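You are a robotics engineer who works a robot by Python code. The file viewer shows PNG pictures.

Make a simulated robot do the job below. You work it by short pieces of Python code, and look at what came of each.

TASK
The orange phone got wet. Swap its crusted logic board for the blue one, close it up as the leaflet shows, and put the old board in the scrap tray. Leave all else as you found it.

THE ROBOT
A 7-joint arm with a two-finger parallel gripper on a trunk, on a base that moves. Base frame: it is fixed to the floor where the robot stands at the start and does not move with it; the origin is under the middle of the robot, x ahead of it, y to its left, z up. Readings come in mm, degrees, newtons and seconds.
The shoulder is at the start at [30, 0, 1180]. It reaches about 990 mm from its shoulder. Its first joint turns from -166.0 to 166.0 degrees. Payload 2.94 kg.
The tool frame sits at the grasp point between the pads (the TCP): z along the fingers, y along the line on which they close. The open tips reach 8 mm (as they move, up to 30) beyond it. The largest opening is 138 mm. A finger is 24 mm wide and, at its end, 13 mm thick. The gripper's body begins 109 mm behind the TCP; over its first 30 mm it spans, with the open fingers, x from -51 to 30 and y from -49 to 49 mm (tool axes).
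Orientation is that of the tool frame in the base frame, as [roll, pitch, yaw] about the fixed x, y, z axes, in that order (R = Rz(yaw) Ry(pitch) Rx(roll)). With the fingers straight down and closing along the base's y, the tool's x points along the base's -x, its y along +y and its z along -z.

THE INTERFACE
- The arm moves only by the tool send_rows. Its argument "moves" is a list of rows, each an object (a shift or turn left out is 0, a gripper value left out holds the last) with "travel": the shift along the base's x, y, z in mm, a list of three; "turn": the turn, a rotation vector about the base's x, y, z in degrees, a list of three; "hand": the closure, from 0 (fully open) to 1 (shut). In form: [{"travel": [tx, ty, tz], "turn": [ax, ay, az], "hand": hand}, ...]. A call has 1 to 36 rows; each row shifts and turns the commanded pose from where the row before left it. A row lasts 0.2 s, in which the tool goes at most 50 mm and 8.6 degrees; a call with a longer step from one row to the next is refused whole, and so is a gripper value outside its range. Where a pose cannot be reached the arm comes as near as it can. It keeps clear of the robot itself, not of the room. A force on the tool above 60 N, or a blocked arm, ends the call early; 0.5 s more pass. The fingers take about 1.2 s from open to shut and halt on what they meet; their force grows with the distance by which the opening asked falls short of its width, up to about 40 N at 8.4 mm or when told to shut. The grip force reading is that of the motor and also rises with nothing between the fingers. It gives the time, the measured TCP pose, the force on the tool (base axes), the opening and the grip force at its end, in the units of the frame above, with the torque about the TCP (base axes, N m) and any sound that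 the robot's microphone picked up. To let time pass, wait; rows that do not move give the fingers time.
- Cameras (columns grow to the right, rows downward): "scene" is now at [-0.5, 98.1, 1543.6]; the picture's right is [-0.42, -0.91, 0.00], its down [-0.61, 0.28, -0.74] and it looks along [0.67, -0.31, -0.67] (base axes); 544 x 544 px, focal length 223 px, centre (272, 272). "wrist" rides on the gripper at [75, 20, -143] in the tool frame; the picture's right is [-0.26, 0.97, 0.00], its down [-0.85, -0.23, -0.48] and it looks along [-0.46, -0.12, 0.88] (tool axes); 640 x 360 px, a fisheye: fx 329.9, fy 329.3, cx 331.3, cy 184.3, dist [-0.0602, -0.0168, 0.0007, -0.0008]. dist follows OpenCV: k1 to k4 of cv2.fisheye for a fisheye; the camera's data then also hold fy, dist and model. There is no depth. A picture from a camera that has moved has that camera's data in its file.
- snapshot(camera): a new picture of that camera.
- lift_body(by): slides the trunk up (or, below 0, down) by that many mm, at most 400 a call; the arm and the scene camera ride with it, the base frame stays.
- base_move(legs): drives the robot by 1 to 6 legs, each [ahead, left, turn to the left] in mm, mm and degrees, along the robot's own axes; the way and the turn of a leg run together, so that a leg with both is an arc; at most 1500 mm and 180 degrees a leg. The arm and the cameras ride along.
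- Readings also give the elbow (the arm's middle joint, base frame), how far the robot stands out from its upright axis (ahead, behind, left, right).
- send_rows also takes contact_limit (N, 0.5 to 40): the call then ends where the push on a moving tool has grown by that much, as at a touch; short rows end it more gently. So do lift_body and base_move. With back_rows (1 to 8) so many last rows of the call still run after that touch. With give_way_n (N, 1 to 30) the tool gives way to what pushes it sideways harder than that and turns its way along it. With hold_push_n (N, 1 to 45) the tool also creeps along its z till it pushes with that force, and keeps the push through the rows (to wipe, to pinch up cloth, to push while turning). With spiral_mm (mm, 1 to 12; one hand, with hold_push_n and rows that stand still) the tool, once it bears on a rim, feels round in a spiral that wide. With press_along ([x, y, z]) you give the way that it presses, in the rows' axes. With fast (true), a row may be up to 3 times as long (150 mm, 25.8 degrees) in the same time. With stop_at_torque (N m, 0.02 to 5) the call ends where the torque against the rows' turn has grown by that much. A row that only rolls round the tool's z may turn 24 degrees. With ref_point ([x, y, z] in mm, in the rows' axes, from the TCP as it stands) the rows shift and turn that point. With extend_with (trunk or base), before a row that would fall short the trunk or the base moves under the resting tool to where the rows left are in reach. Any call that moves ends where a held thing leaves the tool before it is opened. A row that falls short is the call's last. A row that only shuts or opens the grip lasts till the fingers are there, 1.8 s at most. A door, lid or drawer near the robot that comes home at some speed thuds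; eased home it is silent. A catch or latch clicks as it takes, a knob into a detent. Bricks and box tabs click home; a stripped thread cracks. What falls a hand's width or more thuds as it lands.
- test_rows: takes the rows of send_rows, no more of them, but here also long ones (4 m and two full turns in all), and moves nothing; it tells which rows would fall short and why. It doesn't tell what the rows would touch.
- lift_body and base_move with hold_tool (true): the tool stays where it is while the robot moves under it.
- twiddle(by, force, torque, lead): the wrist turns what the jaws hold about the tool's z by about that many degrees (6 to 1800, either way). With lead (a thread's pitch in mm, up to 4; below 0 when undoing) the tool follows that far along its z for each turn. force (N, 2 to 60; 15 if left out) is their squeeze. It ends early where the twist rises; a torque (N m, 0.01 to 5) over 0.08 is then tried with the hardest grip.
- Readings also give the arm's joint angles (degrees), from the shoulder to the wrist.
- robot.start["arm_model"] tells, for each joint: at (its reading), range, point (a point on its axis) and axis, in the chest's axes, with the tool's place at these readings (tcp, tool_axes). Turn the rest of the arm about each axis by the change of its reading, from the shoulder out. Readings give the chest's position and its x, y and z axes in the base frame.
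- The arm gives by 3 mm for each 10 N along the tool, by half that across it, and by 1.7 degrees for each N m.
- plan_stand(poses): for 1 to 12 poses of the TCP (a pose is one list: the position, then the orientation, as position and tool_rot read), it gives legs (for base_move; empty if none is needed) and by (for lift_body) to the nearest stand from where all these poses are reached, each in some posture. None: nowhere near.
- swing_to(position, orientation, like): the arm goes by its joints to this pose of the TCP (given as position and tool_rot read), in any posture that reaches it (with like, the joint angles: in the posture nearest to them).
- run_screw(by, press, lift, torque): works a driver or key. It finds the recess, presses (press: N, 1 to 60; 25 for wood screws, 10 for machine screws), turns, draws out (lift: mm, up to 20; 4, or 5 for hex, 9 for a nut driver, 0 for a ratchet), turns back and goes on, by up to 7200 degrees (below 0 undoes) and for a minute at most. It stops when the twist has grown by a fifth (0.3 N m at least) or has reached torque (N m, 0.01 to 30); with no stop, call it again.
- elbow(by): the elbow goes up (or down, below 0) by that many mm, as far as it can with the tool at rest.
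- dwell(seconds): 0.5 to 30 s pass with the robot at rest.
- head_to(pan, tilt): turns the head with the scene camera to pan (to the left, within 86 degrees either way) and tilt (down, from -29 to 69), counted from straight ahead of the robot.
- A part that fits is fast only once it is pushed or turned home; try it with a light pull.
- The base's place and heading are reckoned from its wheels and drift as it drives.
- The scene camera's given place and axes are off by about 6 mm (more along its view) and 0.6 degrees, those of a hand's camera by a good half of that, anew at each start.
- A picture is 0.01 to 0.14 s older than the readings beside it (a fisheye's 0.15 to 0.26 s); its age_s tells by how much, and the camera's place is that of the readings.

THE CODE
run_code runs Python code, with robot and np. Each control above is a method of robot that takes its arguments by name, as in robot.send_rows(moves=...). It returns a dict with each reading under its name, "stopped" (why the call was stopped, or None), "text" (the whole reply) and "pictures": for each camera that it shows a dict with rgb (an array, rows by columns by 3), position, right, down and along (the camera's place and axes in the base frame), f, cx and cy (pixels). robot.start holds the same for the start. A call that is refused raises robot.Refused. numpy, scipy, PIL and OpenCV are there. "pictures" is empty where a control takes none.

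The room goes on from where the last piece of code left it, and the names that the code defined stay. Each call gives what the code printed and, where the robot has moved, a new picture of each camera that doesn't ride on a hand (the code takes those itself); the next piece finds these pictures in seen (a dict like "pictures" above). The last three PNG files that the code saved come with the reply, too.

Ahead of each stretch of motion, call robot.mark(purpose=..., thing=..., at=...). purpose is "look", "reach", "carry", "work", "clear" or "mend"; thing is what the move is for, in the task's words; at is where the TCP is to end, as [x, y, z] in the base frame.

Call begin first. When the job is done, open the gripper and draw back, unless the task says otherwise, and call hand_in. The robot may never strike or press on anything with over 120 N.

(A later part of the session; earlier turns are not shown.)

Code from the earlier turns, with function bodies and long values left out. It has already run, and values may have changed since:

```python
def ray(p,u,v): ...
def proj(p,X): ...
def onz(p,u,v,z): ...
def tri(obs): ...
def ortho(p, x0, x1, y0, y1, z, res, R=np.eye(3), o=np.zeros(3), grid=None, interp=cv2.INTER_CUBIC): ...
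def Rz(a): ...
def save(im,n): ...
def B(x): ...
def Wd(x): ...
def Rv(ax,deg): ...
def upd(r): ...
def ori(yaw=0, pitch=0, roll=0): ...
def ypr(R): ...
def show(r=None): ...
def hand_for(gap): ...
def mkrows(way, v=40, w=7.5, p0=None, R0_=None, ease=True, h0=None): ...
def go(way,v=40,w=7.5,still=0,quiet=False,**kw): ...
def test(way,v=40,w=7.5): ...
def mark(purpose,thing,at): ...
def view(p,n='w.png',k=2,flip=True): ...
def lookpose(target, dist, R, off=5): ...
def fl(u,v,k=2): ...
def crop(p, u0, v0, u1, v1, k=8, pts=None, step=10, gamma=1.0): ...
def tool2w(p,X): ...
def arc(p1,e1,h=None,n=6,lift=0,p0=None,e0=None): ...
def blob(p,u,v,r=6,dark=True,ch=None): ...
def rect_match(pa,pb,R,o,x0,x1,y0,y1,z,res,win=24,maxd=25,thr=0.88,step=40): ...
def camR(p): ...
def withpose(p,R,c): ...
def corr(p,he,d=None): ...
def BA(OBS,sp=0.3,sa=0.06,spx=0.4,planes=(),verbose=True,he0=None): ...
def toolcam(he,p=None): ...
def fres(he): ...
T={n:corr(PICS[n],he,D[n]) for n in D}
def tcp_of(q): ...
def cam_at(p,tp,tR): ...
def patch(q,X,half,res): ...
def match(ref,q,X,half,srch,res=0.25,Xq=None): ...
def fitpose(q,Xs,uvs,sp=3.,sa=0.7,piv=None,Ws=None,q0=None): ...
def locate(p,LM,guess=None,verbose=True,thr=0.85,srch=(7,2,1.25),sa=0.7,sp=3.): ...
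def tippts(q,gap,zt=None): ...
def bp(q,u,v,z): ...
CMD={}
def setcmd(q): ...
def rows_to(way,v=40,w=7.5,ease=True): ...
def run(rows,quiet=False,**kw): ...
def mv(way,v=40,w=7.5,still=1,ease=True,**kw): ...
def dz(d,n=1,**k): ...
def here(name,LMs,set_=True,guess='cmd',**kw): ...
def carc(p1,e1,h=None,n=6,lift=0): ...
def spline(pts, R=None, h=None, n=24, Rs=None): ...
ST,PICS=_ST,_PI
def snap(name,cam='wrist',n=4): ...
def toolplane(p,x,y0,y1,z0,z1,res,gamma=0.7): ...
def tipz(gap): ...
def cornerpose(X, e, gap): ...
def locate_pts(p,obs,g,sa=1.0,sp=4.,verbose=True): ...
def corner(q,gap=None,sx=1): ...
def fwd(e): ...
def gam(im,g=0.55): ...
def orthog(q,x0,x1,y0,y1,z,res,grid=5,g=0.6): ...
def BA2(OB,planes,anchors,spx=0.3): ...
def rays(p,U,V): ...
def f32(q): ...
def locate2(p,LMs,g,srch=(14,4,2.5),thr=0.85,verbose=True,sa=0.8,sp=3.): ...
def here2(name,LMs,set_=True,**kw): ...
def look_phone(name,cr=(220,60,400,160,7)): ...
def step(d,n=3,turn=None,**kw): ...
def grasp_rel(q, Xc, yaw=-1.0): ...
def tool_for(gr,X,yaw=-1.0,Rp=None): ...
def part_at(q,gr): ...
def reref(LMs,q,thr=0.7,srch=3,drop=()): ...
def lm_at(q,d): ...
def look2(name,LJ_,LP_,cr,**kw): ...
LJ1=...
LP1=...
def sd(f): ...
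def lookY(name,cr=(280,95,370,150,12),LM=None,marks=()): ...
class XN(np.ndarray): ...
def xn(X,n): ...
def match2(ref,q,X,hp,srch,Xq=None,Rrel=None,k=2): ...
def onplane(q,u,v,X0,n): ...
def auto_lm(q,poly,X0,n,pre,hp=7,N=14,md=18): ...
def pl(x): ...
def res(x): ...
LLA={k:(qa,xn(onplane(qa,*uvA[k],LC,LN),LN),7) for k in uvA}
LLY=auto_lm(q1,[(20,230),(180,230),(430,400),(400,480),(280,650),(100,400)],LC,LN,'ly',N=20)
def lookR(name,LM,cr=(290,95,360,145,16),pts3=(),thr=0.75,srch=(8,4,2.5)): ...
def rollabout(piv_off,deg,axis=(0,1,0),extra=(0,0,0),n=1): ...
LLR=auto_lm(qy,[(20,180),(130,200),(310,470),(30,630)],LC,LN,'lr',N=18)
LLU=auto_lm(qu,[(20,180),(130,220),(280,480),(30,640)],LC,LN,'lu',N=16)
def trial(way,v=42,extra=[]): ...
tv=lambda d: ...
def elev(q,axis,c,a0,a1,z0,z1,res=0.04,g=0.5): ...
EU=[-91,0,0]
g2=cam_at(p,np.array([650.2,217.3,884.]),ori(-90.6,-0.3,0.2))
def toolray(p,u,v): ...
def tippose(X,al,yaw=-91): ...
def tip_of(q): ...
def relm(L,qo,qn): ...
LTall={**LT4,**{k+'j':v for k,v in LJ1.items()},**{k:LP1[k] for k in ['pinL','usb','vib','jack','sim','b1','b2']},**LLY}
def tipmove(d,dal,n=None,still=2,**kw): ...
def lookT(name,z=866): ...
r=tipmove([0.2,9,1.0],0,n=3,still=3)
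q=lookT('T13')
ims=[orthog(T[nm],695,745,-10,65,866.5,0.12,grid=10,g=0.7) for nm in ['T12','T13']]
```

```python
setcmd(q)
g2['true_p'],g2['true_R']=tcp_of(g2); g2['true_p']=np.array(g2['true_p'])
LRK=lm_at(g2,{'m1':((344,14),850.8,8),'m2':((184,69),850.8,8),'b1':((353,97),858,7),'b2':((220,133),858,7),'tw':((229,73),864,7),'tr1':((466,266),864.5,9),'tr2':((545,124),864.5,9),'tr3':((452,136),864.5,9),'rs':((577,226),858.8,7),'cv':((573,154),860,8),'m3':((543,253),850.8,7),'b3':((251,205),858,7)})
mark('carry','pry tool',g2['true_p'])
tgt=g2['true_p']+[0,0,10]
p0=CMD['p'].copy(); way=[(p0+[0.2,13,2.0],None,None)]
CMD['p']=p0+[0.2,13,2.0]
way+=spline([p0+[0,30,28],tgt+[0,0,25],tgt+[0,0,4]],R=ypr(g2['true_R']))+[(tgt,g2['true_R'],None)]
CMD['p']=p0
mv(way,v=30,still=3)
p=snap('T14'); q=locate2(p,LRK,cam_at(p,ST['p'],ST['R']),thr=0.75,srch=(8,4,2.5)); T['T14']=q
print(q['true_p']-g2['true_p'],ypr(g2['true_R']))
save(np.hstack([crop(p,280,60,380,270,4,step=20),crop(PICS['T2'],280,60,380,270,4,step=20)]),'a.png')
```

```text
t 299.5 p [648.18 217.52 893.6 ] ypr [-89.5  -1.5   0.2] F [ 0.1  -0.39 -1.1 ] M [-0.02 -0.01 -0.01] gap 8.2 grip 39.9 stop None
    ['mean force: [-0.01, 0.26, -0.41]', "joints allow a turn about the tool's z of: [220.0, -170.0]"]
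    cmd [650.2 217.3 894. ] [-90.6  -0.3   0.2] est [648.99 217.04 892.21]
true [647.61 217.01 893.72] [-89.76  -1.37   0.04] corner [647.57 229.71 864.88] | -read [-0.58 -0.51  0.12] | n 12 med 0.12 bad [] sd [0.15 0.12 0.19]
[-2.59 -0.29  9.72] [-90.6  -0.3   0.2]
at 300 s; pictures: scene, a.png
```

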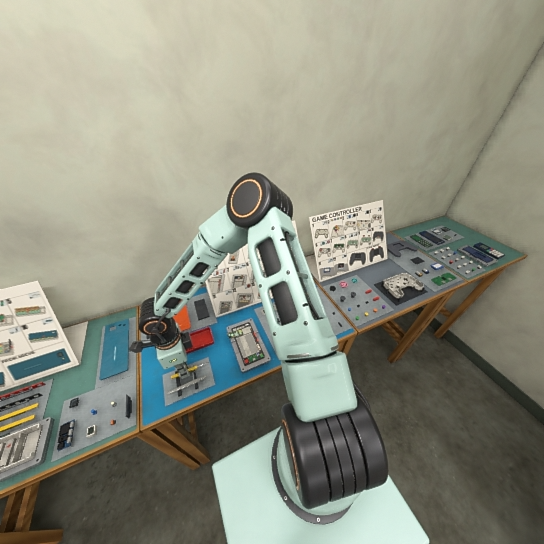

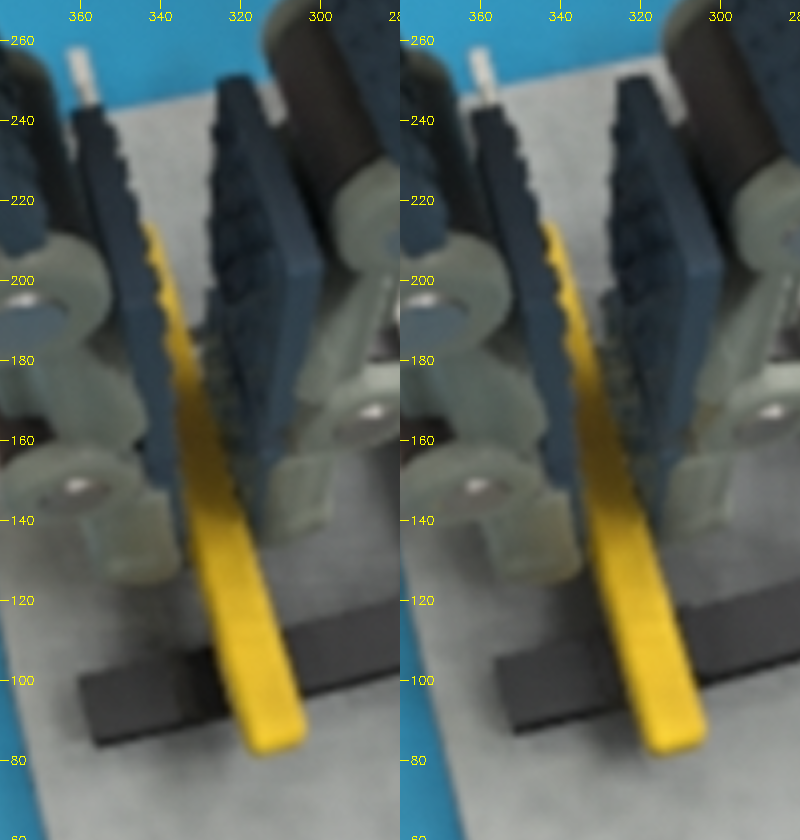

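```python
setcmd(q)
mv([(g2['true_p']+[-0.1,0,5],g2['true_R'],None)],v=2.5,still=2)
p=snap('T15'); q=locate2(p,LRK,cam_at(p,ST['p'],ST['R']),thr=0.75,srch=(8,4,2.5)); T['T15']=q
d=g2['true_p']-q['true_p']; print(d)
setcmd(q)
if abs(d[0])>0.5: run([tv([0.8*d[0],0,-0.5])],quiet=True)
r=run(dz(-7,9),contact_limit=2,quiet=True); print(r['stopped'],ST['f']); run([{},{}],quiet=True)
p=snap('T16'); q=locate2(p,LRK,cam_at(p,ST['p'],ST['R']),thr=0.75,srch=(8,4,2.5)); T['T16']=q
print(q['true_p']-g2['true_p'])
```

```text
t 300.8 p [652.25 218.16 890.6 ] ypr [-90.8  -0.4   0.2] F [ 0.53 -0.07  0.3 ] M [ 0.02  0.01 -0.01] gap 8.2 grip 39.5 stop None
    ['mean force: [0.51, -0.05, -0.63]', "joints allow a turn about the tool's z of: [210.0, -170.0]"]
    cmd [650.1 217.3 889. ] [-90.6  -0.3   0.2] est [651.68 217.65 890.72]
true [649.49 217.25 890.41] [-90.77  -0.37   0.11] corner [649.71 229.44 861.35] | -read [-2.76 -0.91 -0.19] | n 12 med 0.11 bad [] sd [0.14 0.1  0.18]
[ 0.71  0.05 -6.41]
stopped in row 9: the force on the tool changed by as much as was asked; the commanded pose now lies on the row's line, as far along as the tool got [-0.12  0.07  0.2 ]
true [650.13 215.92 883.76] [-90.76  -0.3    0.22] corner [650.4  228.06 854.69] | -read [-2.37 -1.28 -0.14] | n 12 med 0.11 bad [] sd [0.13 0.09 0.17]
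[-0.07 -1.38 -0.24]
at 304 s; pictures: scene
```

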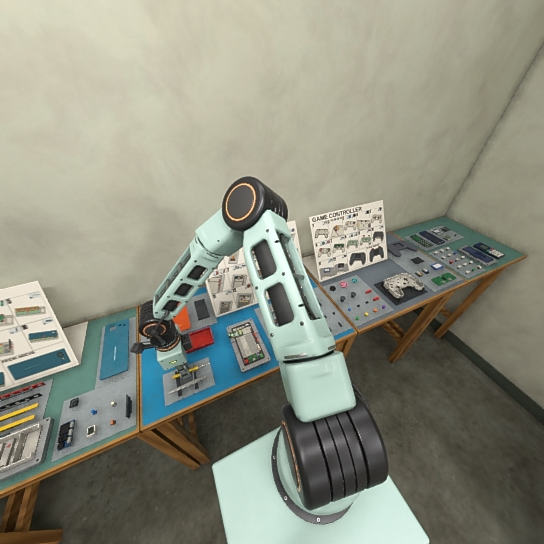

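```python
setcmd(q); CMD['p']=CMD['p']+[1.7,-0.3,0.5]; CMD['dp']=CMD['p']-ST['p']
mark('clear','pry tool',CMD['p']+[0,0,22])
run([{'hand':hand_for(18)}]+dz(22,2),quiet=True)
mark('reach','old logic board',[716.5,52,895])
tgt=np.array([716.5,52,908.])
mv(spline([CMD['p']+[5,-20,18],tgt+[0,5,22],tgt],R=EU,h=hand_for(34)),v=42,still=3)
p=snap('D1'); g=cam_at(p,ST['p']+np.array([-0.3,0,0]),ST['R'])
q=locate2(p,{**LTall,**LP1},g,thr=0.75,srch=(8,4,2.5)); T['D1']=q
view(p,'a.png'); save(orthog(q,690,750,-10,70,868,0.08,grid=5,g=0.7),'b.png')
```

```text
t 307.0 p [714.46  53.49 909.2 ] ypr [-90.7  -0.5   0.3] F [-0.05 -0.22 -0.9 ] M [ 0.01  0.   -0.04] gap 33.6 grip 0.1 stop None
    ['mean force: [0.29, 0.23, -0.37]', "joints allow a turn about the tool's z of: [240.0, -140.0]"]
    cmd [716.5  52.  908. ] [-91.  -0.   0.] est [713.79  51.92 909.56]
true [714.88  52.16 910.15] [-91.1   -0.47  -0.27] corner [714.97  64.41 879.95] | -read [ 0.41 -1.34  0.95] | n 28 med 0.38 bad ['gFLij'] sd [0.22 0.12 0.13]
at 307 s; pictures: scene, a.png, b.png
```

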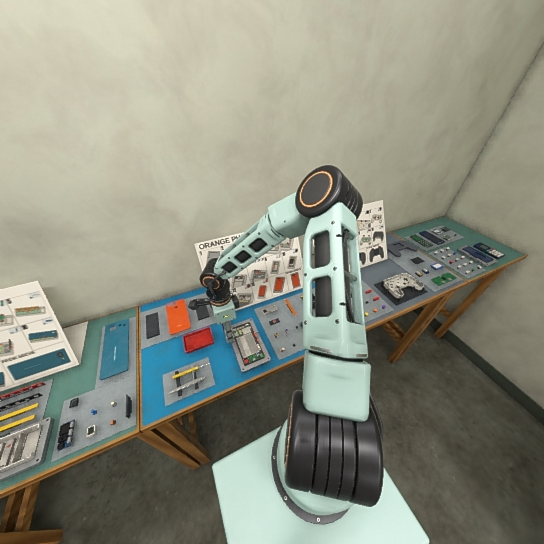

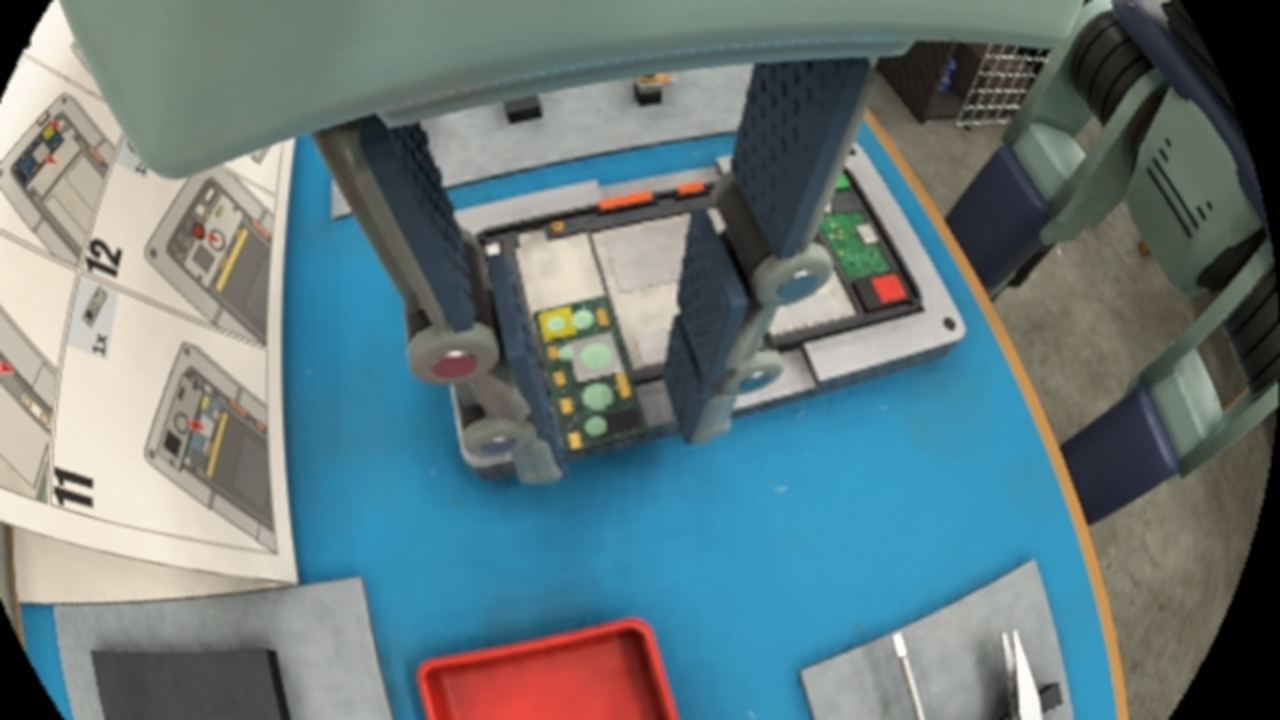

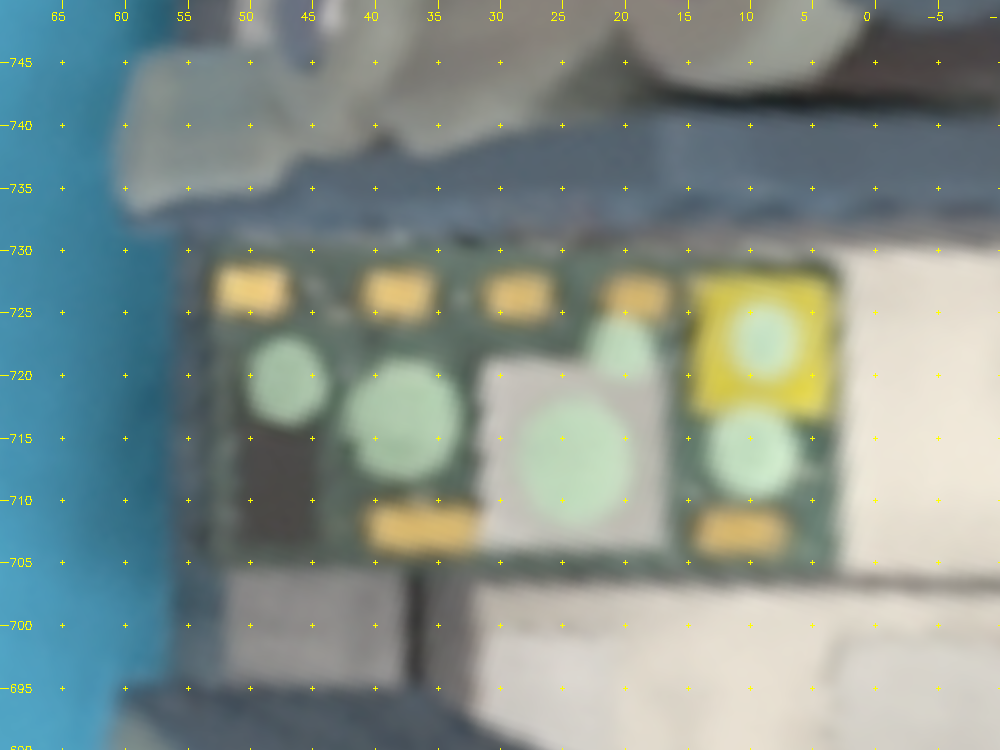

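```python
setcmd(q)
mv([(np.array([717.3,51.8,898.5]),ori(*EU),None)],v=6,still=0)
r=run(dz(-4,4),contact_limit=2,quiet=True); print(r['stopped'],ST['f'])
run([{'hand':hand_for(22.5)}],quiet=True)
f,h,r=step([0,0,0],1)
mark('carry','old logic board',[757,176,884])
if 24<r['finger_gap']<27.5:
    run(dz(3,2)+dz(14,2)+[{},{}])
p=snap('D2'); view(p,'a.png')
```

```text
t 307.9 p [718.47  52.77 894.8 ] ypr [-90.7   0.2   0.5] F [ 0.22 -0.05  0.6 ] M [ 0.01  0.   -0.03] gap 33.6 grip 0.1 stop None
    ["joints allow a turn about the tool's z of: [240.0, -140.0]"]
    cmd [717.3  51.8 898.5] [-91.  -0.   0.] est [718.88  51.44 895.75]
stopped in row 4: the force on the tool changed by as much as was asked; the commanded pose now lies on the row's line, as far along as the tool got [-1.17  0.94  0.8 ]
cmd [718.68  52.21 896.35] F [-0.16 -0.06  0.01] M [ 0.04 -0.04  0.01] gap 25.9 grip 11.0 [] 
t 311.7 p [718.36  54.4  911.5 ] ypr [-90.7   0.2   0.5] F [ 0.76 -0.53  0.7 ] M [-0.01 -0.02 -0.01] gap 25.9 grip 10.6 stop None
    ['mean force: [0.31, -0.36, -0.03]', "joints allow a turn about the tool's z of: [240.0, -140.0]"]
    cmd [718.68  52.21 913.35] [-91.09   0.23  -0.07] est [718.77  53.06 912.45]
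at 312 s; pictures: scene, a.png
```

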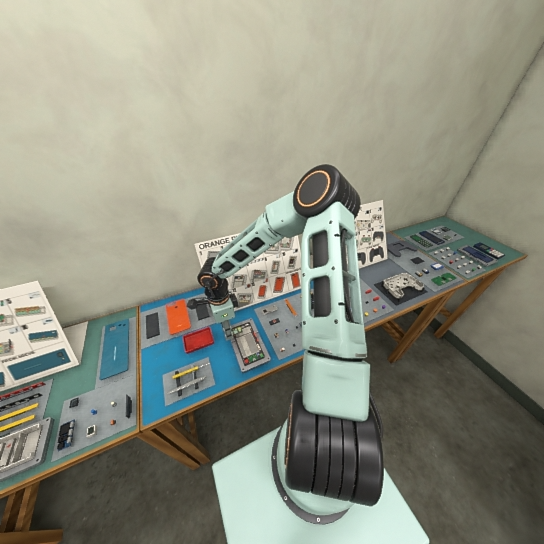

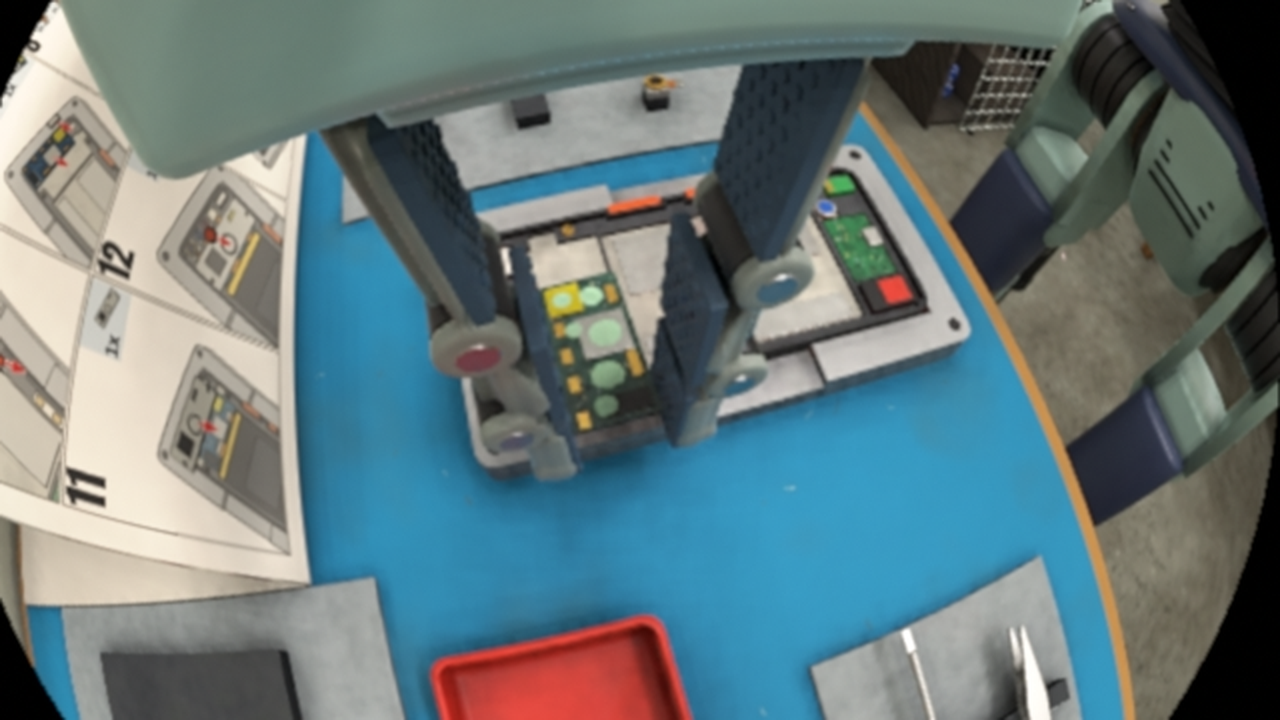

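```python
tgt=np.array([756.5,176,896.]); Et=[-90.5,-8,0]
mark('carry','old logic board',[756.5,176,890])
mv(spline([CMD['p']+[8,35,8],tgt+[0,-5,24],tgt],R=Et),v=35,still=0)
r=run(dz(-5.5,4),contact_limit=2,quiet=True); print(r['stopped'],ST['f'],ST['p'])
run([{},{}],quiet=True)
p=snap('D3'); view(p,'a.png')
```

```text
t 313.2 p [755.91 176.38 895.4 ] ypr [-90.2  -8.3   0.6] F [0.27 0.17 0.2 ] M [-0.02 -0.01  0.02] gap 25.9 grip 10.9 stop None
    ["joints allow a turn about the tool's z of: [230.0, -150.0]"]
    cmd [756.5 176.  896. ] [-90.5  -8.    0. ] est [756.33 175.05 896.35]
stopped in row 4: the force on the tool changed by as much as was asked; the commanded pose now lies on the row's line, as far along as the tool got [-0.53  0.07 -0.7 ] [757.01 176.15 891.2 ]
at 315 s; pictures: scene, a.png
```

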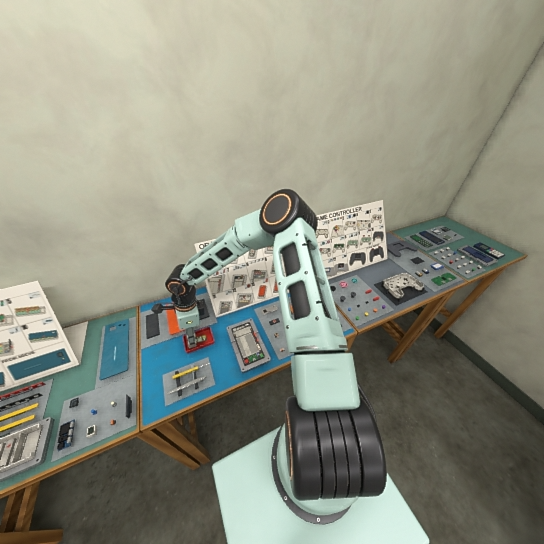

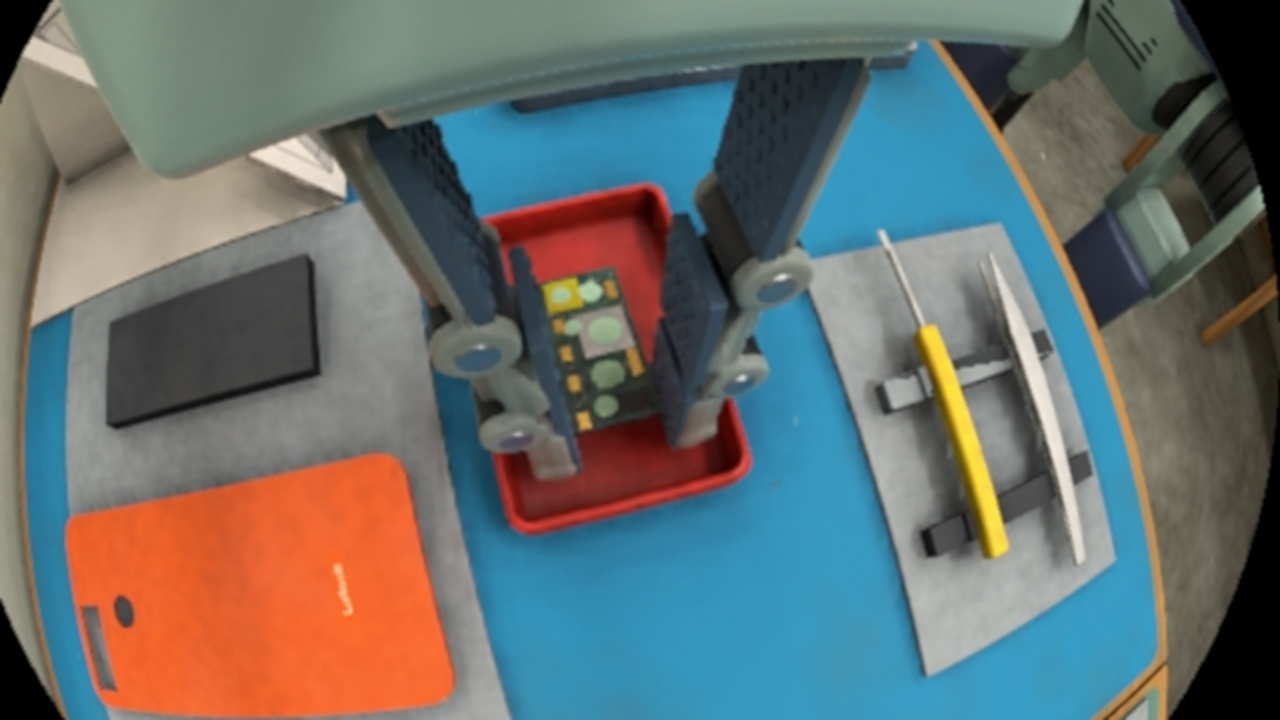

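```python
run(dz(-3,2),quiet=True)
mark('clear','old logic board',CMD['p']+[0,0,25])
run([{'hand':hand_for(31)},{}]+dz(25,2)+[{},{}])
p=snap('D4'); view(p,'a.png')
for nm in ['R7','R9','U9','U11','H14']: print(nm,proj(T[nm],Wd(np.array([648.5,-238,861.]))))
save(np.vstack([orthog(T[nm],625,670,-280,-195,861.0,0.1,grid=10,g=0.8) for nm in ['O1','R9']]),'b.png')
```

```text
t 317.3 p [756.43 178.79 914.6 ] ypr [-90.3  -8.2   0.7] F [ 0.49 -0.29 -0.3 ] M [-0.01  0.02  0.  ] gap 31.4 grip 0.0 stop None
    ['mean force: [0.15, -0.25, 0.51]', "joints allow a turn about the tool's z of: [230.0, -150.0]"]
    cmd [757.42 174.81 914.15] [-90.67  -8.28   0.12] est [756.84 177.45 915.55]
R7 [422.82  93.77]
R9 [421.12  88.89]
U9 [336.8  139.96]
U11 [335.38 137.39]
H14 [403.8  130.68]
at 317 s; pictures: scene, a.png, b.png
```

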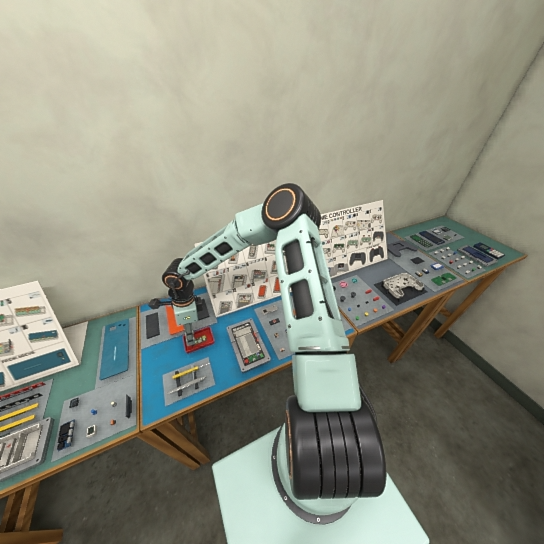

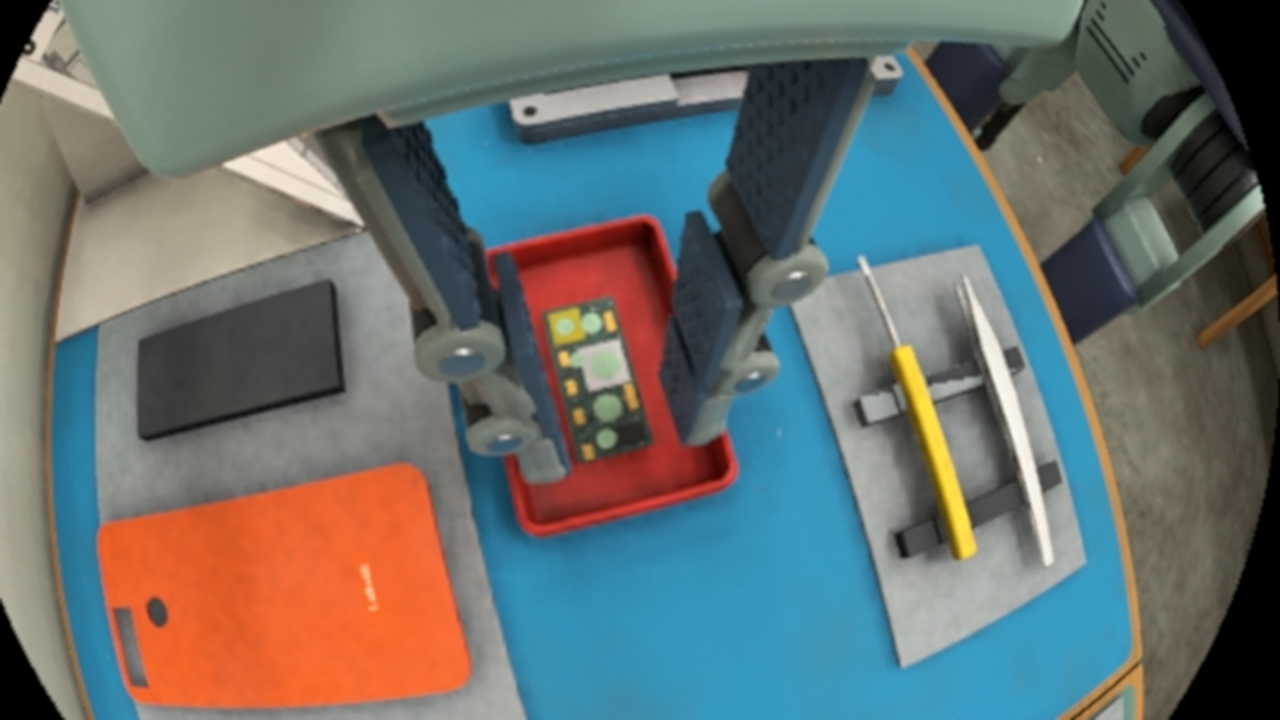

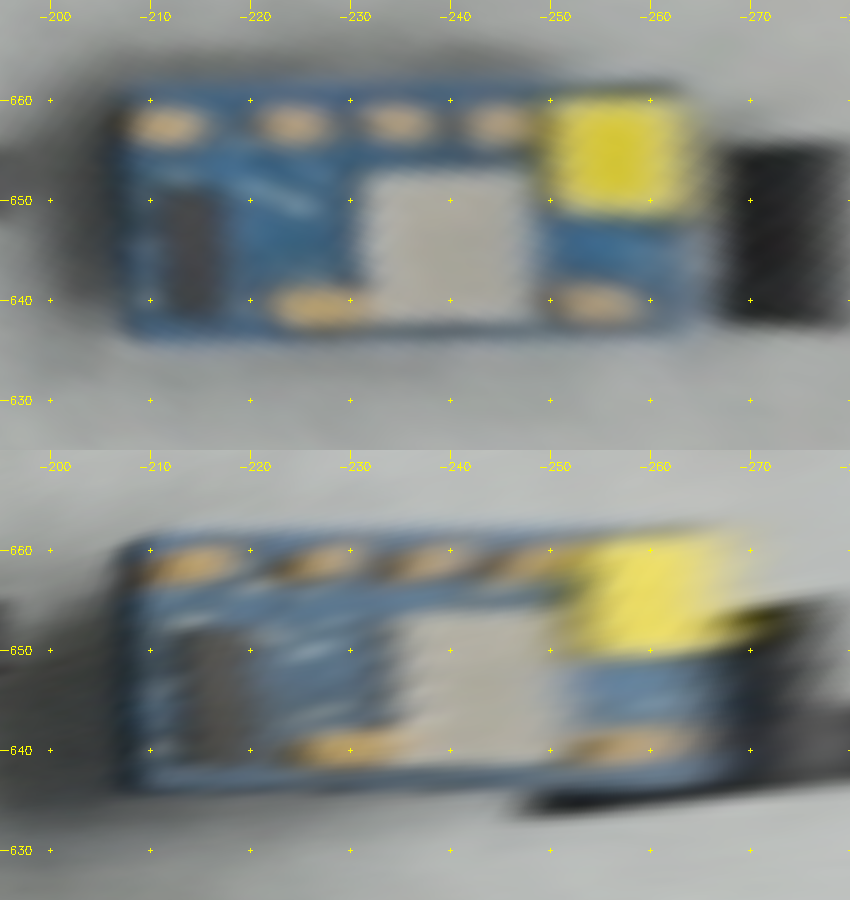

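```python
mark('reach','blue logic board',cornerpose((649,-217,858.3),[-90,57,0],30))
tgt=np.array([712,-38,912.])
mv(spline([CMD['p']+[-8,-50,18],tgt+[12,50,14],tgt],R=[-91,22,0],h=hand_for(33)),v=45,still=3)
p=snap('E1',n=8); g=cam_at(p,ST['p']+np.array([-0.3,0,0]),ST['R'])
LFr={k:LP1[k] for k in ['ear','pinL','pinR','red','usb','vib','jack','sim','b1','b2']}
LJJ={**{k+'j':v for k,v in LJ1.items() if k not in('r1','r2','r3')},**LLA,**LLY}
qj=locate2(p,LJJ,g,thr=0.75,srch=(8,4,2.5)); T['E1']=qj
qp=locate2(p,LFr,qj,thr=0.75,srch=(4,2.5)); T['E1p']=qp
view(p,'a.png'); save(orthog(qp,695,750,-40,40,864.85,0.065,grid=5,g=0.7),'b.png')
```

```text
t 319.2 p [711.24 -37.1  912.1 ] ypr [-90.2  22.2   0.3] F [-0.05  0.19  0.  ] M [-0.02  0.03  0.01] gap 33.1 grip 0.1 stop None
    ['mean force: [-0.18, -0.29, -0.23]', "joints allow a turn about the tool's z of: [230.0, -150.0]"]
    cmd [712. -38. 912.] [-91.  22.   0.] est [711.66 -38.44 913.05]
true [710.52 -35.82 912.52] [-90.51  22.54  -0.35] corner [710.33 -36.35 879.94] | -read [-0.72  1.28  0.42] | n 34 med 0.35 bad ['sFRj', 'gFRj', 'gFLij'] sd [0.17 0.12 0.17]
true [709.87 -36.14 911.8 ] [-90.51  22.44  -0.22] corner [709.75 -36.61 879.21] | -read [-1.37  0.96 -0.3 ] | n 9 med 0.15 bad [] sd [0.25 0.75 0.69]
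at 319 s; pictures: scene, a.png, b.png
```

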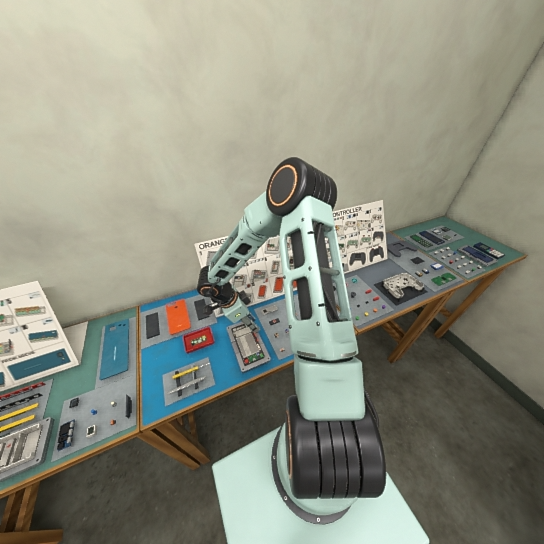

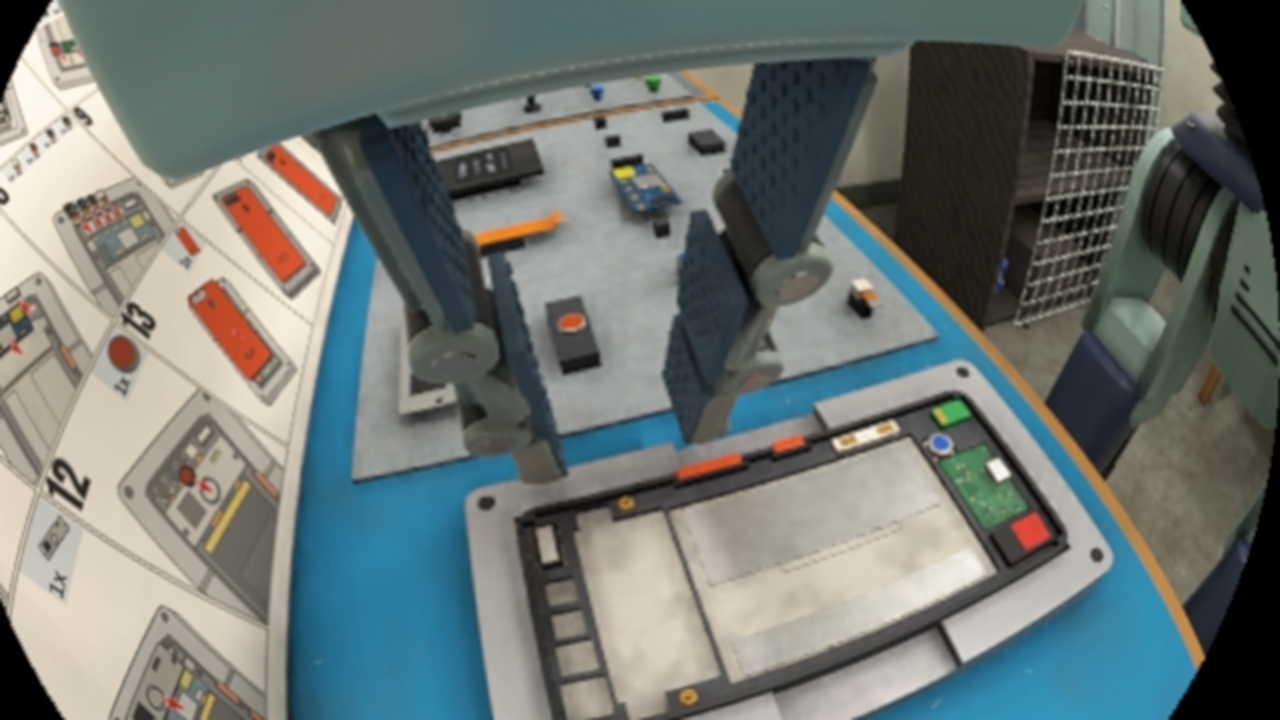

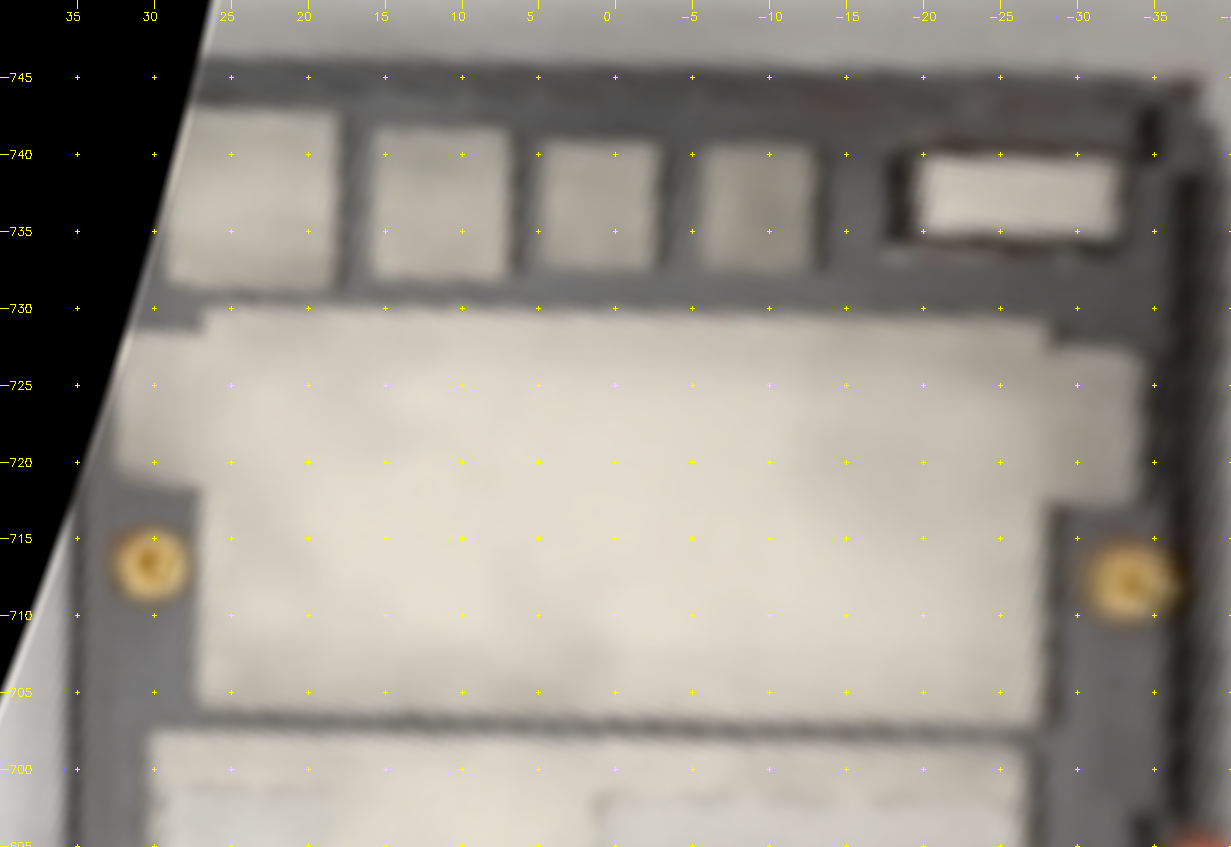

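```python
setcmd(qj)
EB=[-90,57,0]
tgt=cornerpose((649,-217,865.5),EB,33)
mv(spline([CMD['p']+[-20,-60,8],tgt+[0,8,22],tgt+[0,0,6]],R=EB)+[(tgt,ori(*EB),None)],v=42,still=3)
qe=T['E1']
LM_R4={**LLU,**LLR,**LLA,**lm_at(qe,{'se':((353.5,198.5),861.3,9),'rA':((348,176),855,7),'pl':((428,155),860,8),'mat':((461,119),850.8,7),'mat2':((171,191),850.8,7),'fx':((361,250),862,7)})}
q=lookR('E2',LM_R4,cr=(270,95,380,160,11),pts3=[(636,-208.5,861),(662,-208.5,861),(636,-264,861),(662,-264,861)],srch=(10,4,2.5))
view(PICS['E2'],'a.png')
```

```text
t 321.3 p [ 648.34 -196.84  891.1 ] ypr [-89.9  56.6   0.5] F [-0.22  0.46 -0.1 ] M [ 0.02  0.01 -0.02] gap 33.1 grip 0.0 stop None
    ['mean force: [-0.31, -0.03, -0.45]', "joints allow a turn about the tool's z of: [170.0, -170.0]"]
    cmd [ 649.   -198.13  892.07] [-90.  57.   0.] est [ 647.61 -195.56  891.52]
true [ 648.3  -195.31  890.3 ] [-89.98  57.16  -0.18] corner [ 648.21 -214.26  863.79] | -read [-0.04  1.53 -0.8 ] | n 25 med 0.24 bad [] sd [0.1  0.16 0.13]
at 321 s; pictures: scene, b.png, a.png
```

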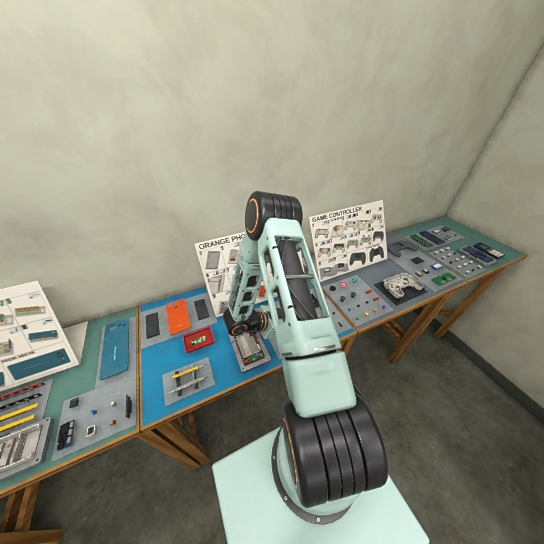

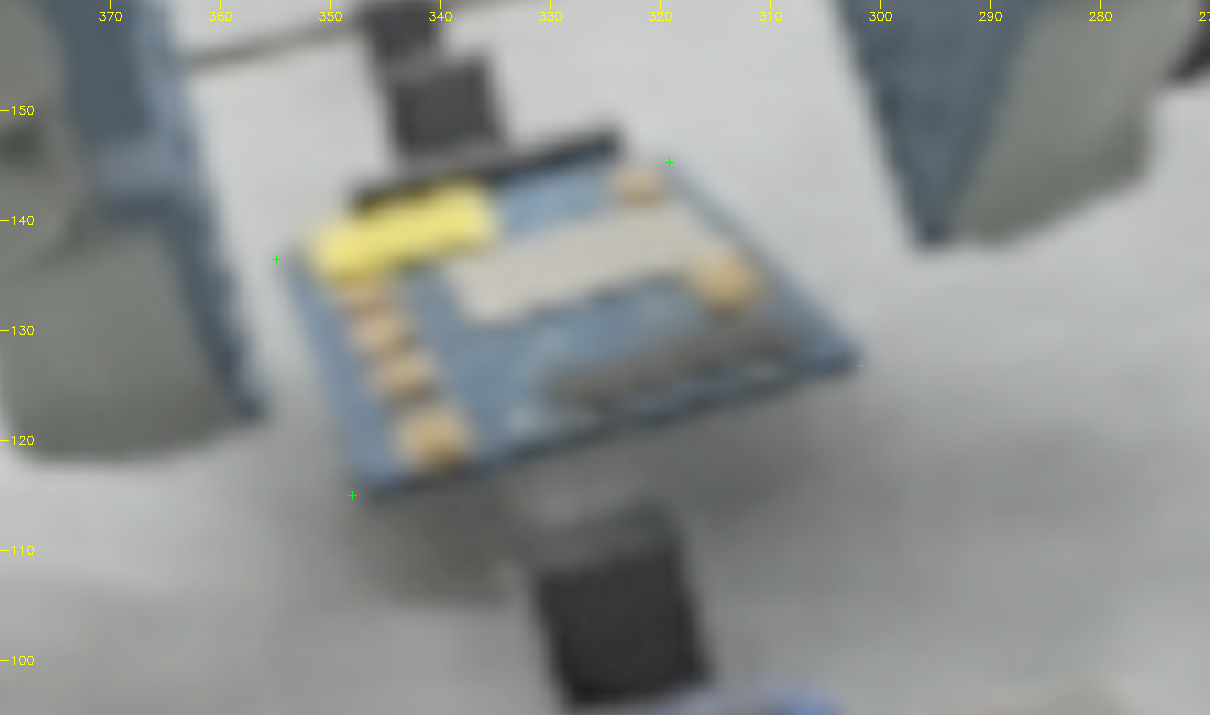

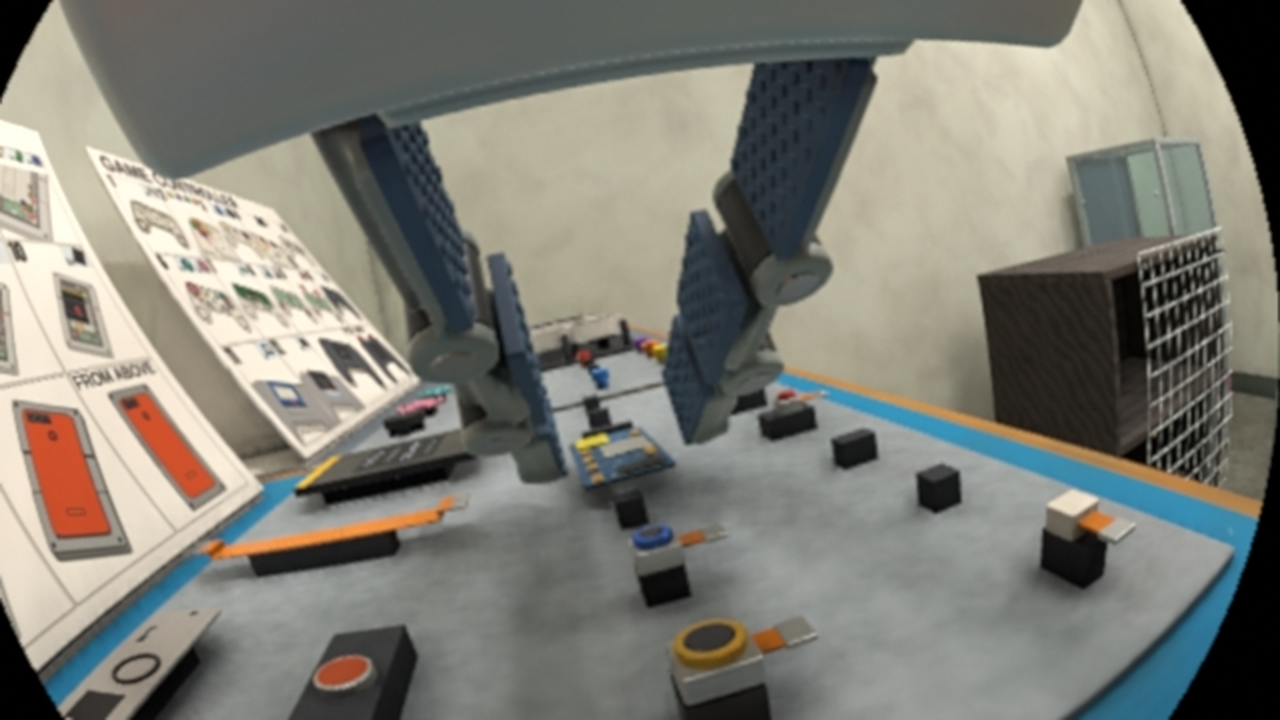

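```python
setcmd(q)
run([tv([0.3,-1.1,-1.6])]*2+[tv([0,0,-1.8]),{},{}],quiet=True)
BP=[(636,-209.5,861.2),(662,-209.5,861.2),(636,-264.5,861.2),(662,-264.5,861.2)]
q=lookR('E3',LM_R4,cr=(270,100,380,165,11),pts3=BP,srch=(10,4,2.5))
```

```text
true [ 649.86 -199.05  884.8 ] [-89.92  57.14   0.09] corner [ 649.93 -217.99  858.28] | -read [-1.14  0.1  -0.8 ] | n 21 med 0.23 bad ['la13'] sd [0.22 0.56 0.29]
at 322 s; pictures: scene, b.png
```

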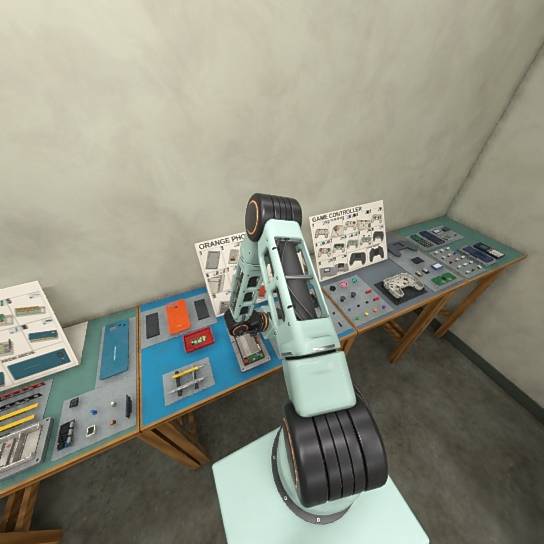

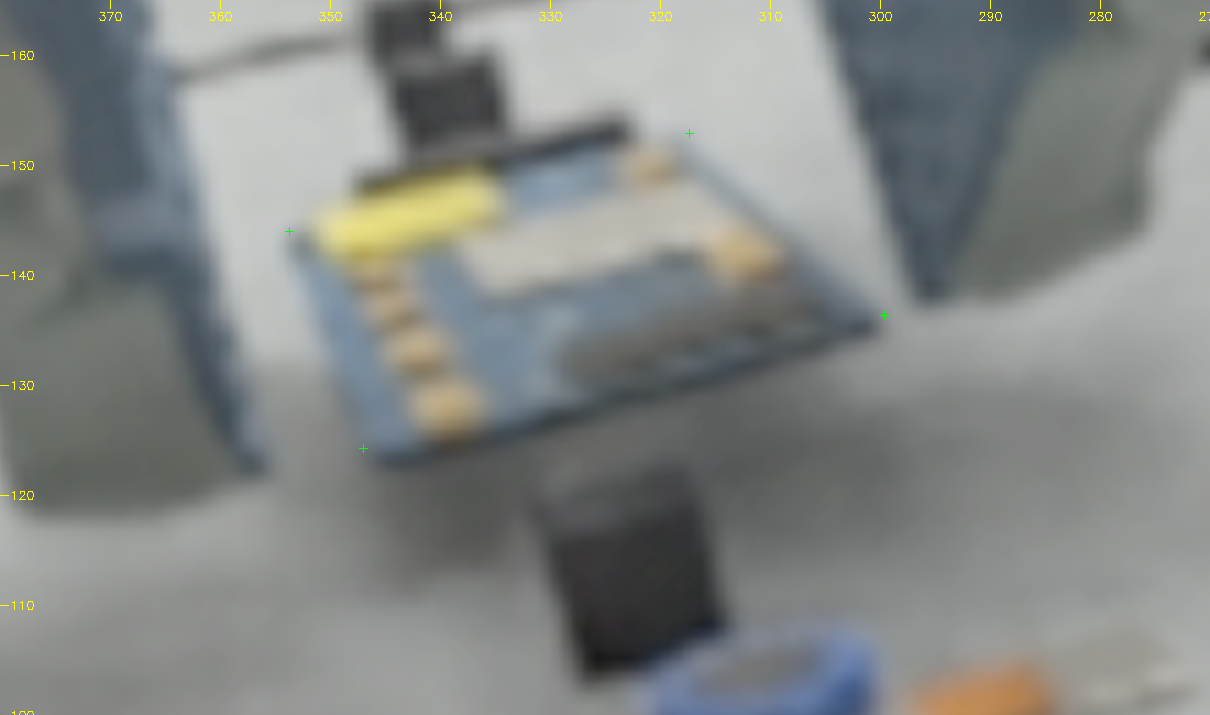

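```python
setcmd(q)
run([tv([-0.6,0,-0.2]),{},{'hand':hand_for(29)},{'hand':hand_for(22.3)},{},{}],quiet=True)
print(ST['r']['finger_gap'],ST['r']['gripper_force'],ST['f'])
q=lookR('E4',LM_R4,cr=(270,100,380,165,11),pts3=BP,srch=(10,4,2.5))
```

```text
25.8 14.9 [ 0.22 -0.46 -0.2 ]
true [ 648.82 -198.61  884.7 ] [-89.77  57.42  -0.19] corner [ 648.8  -217.58  858.34] | -read [-0.62  0.12 -0.4 ] | n 21 med 0.21 bad [] sd [0.17 0.52 0.29]
at 324 s; pictures: scene, b.png
```

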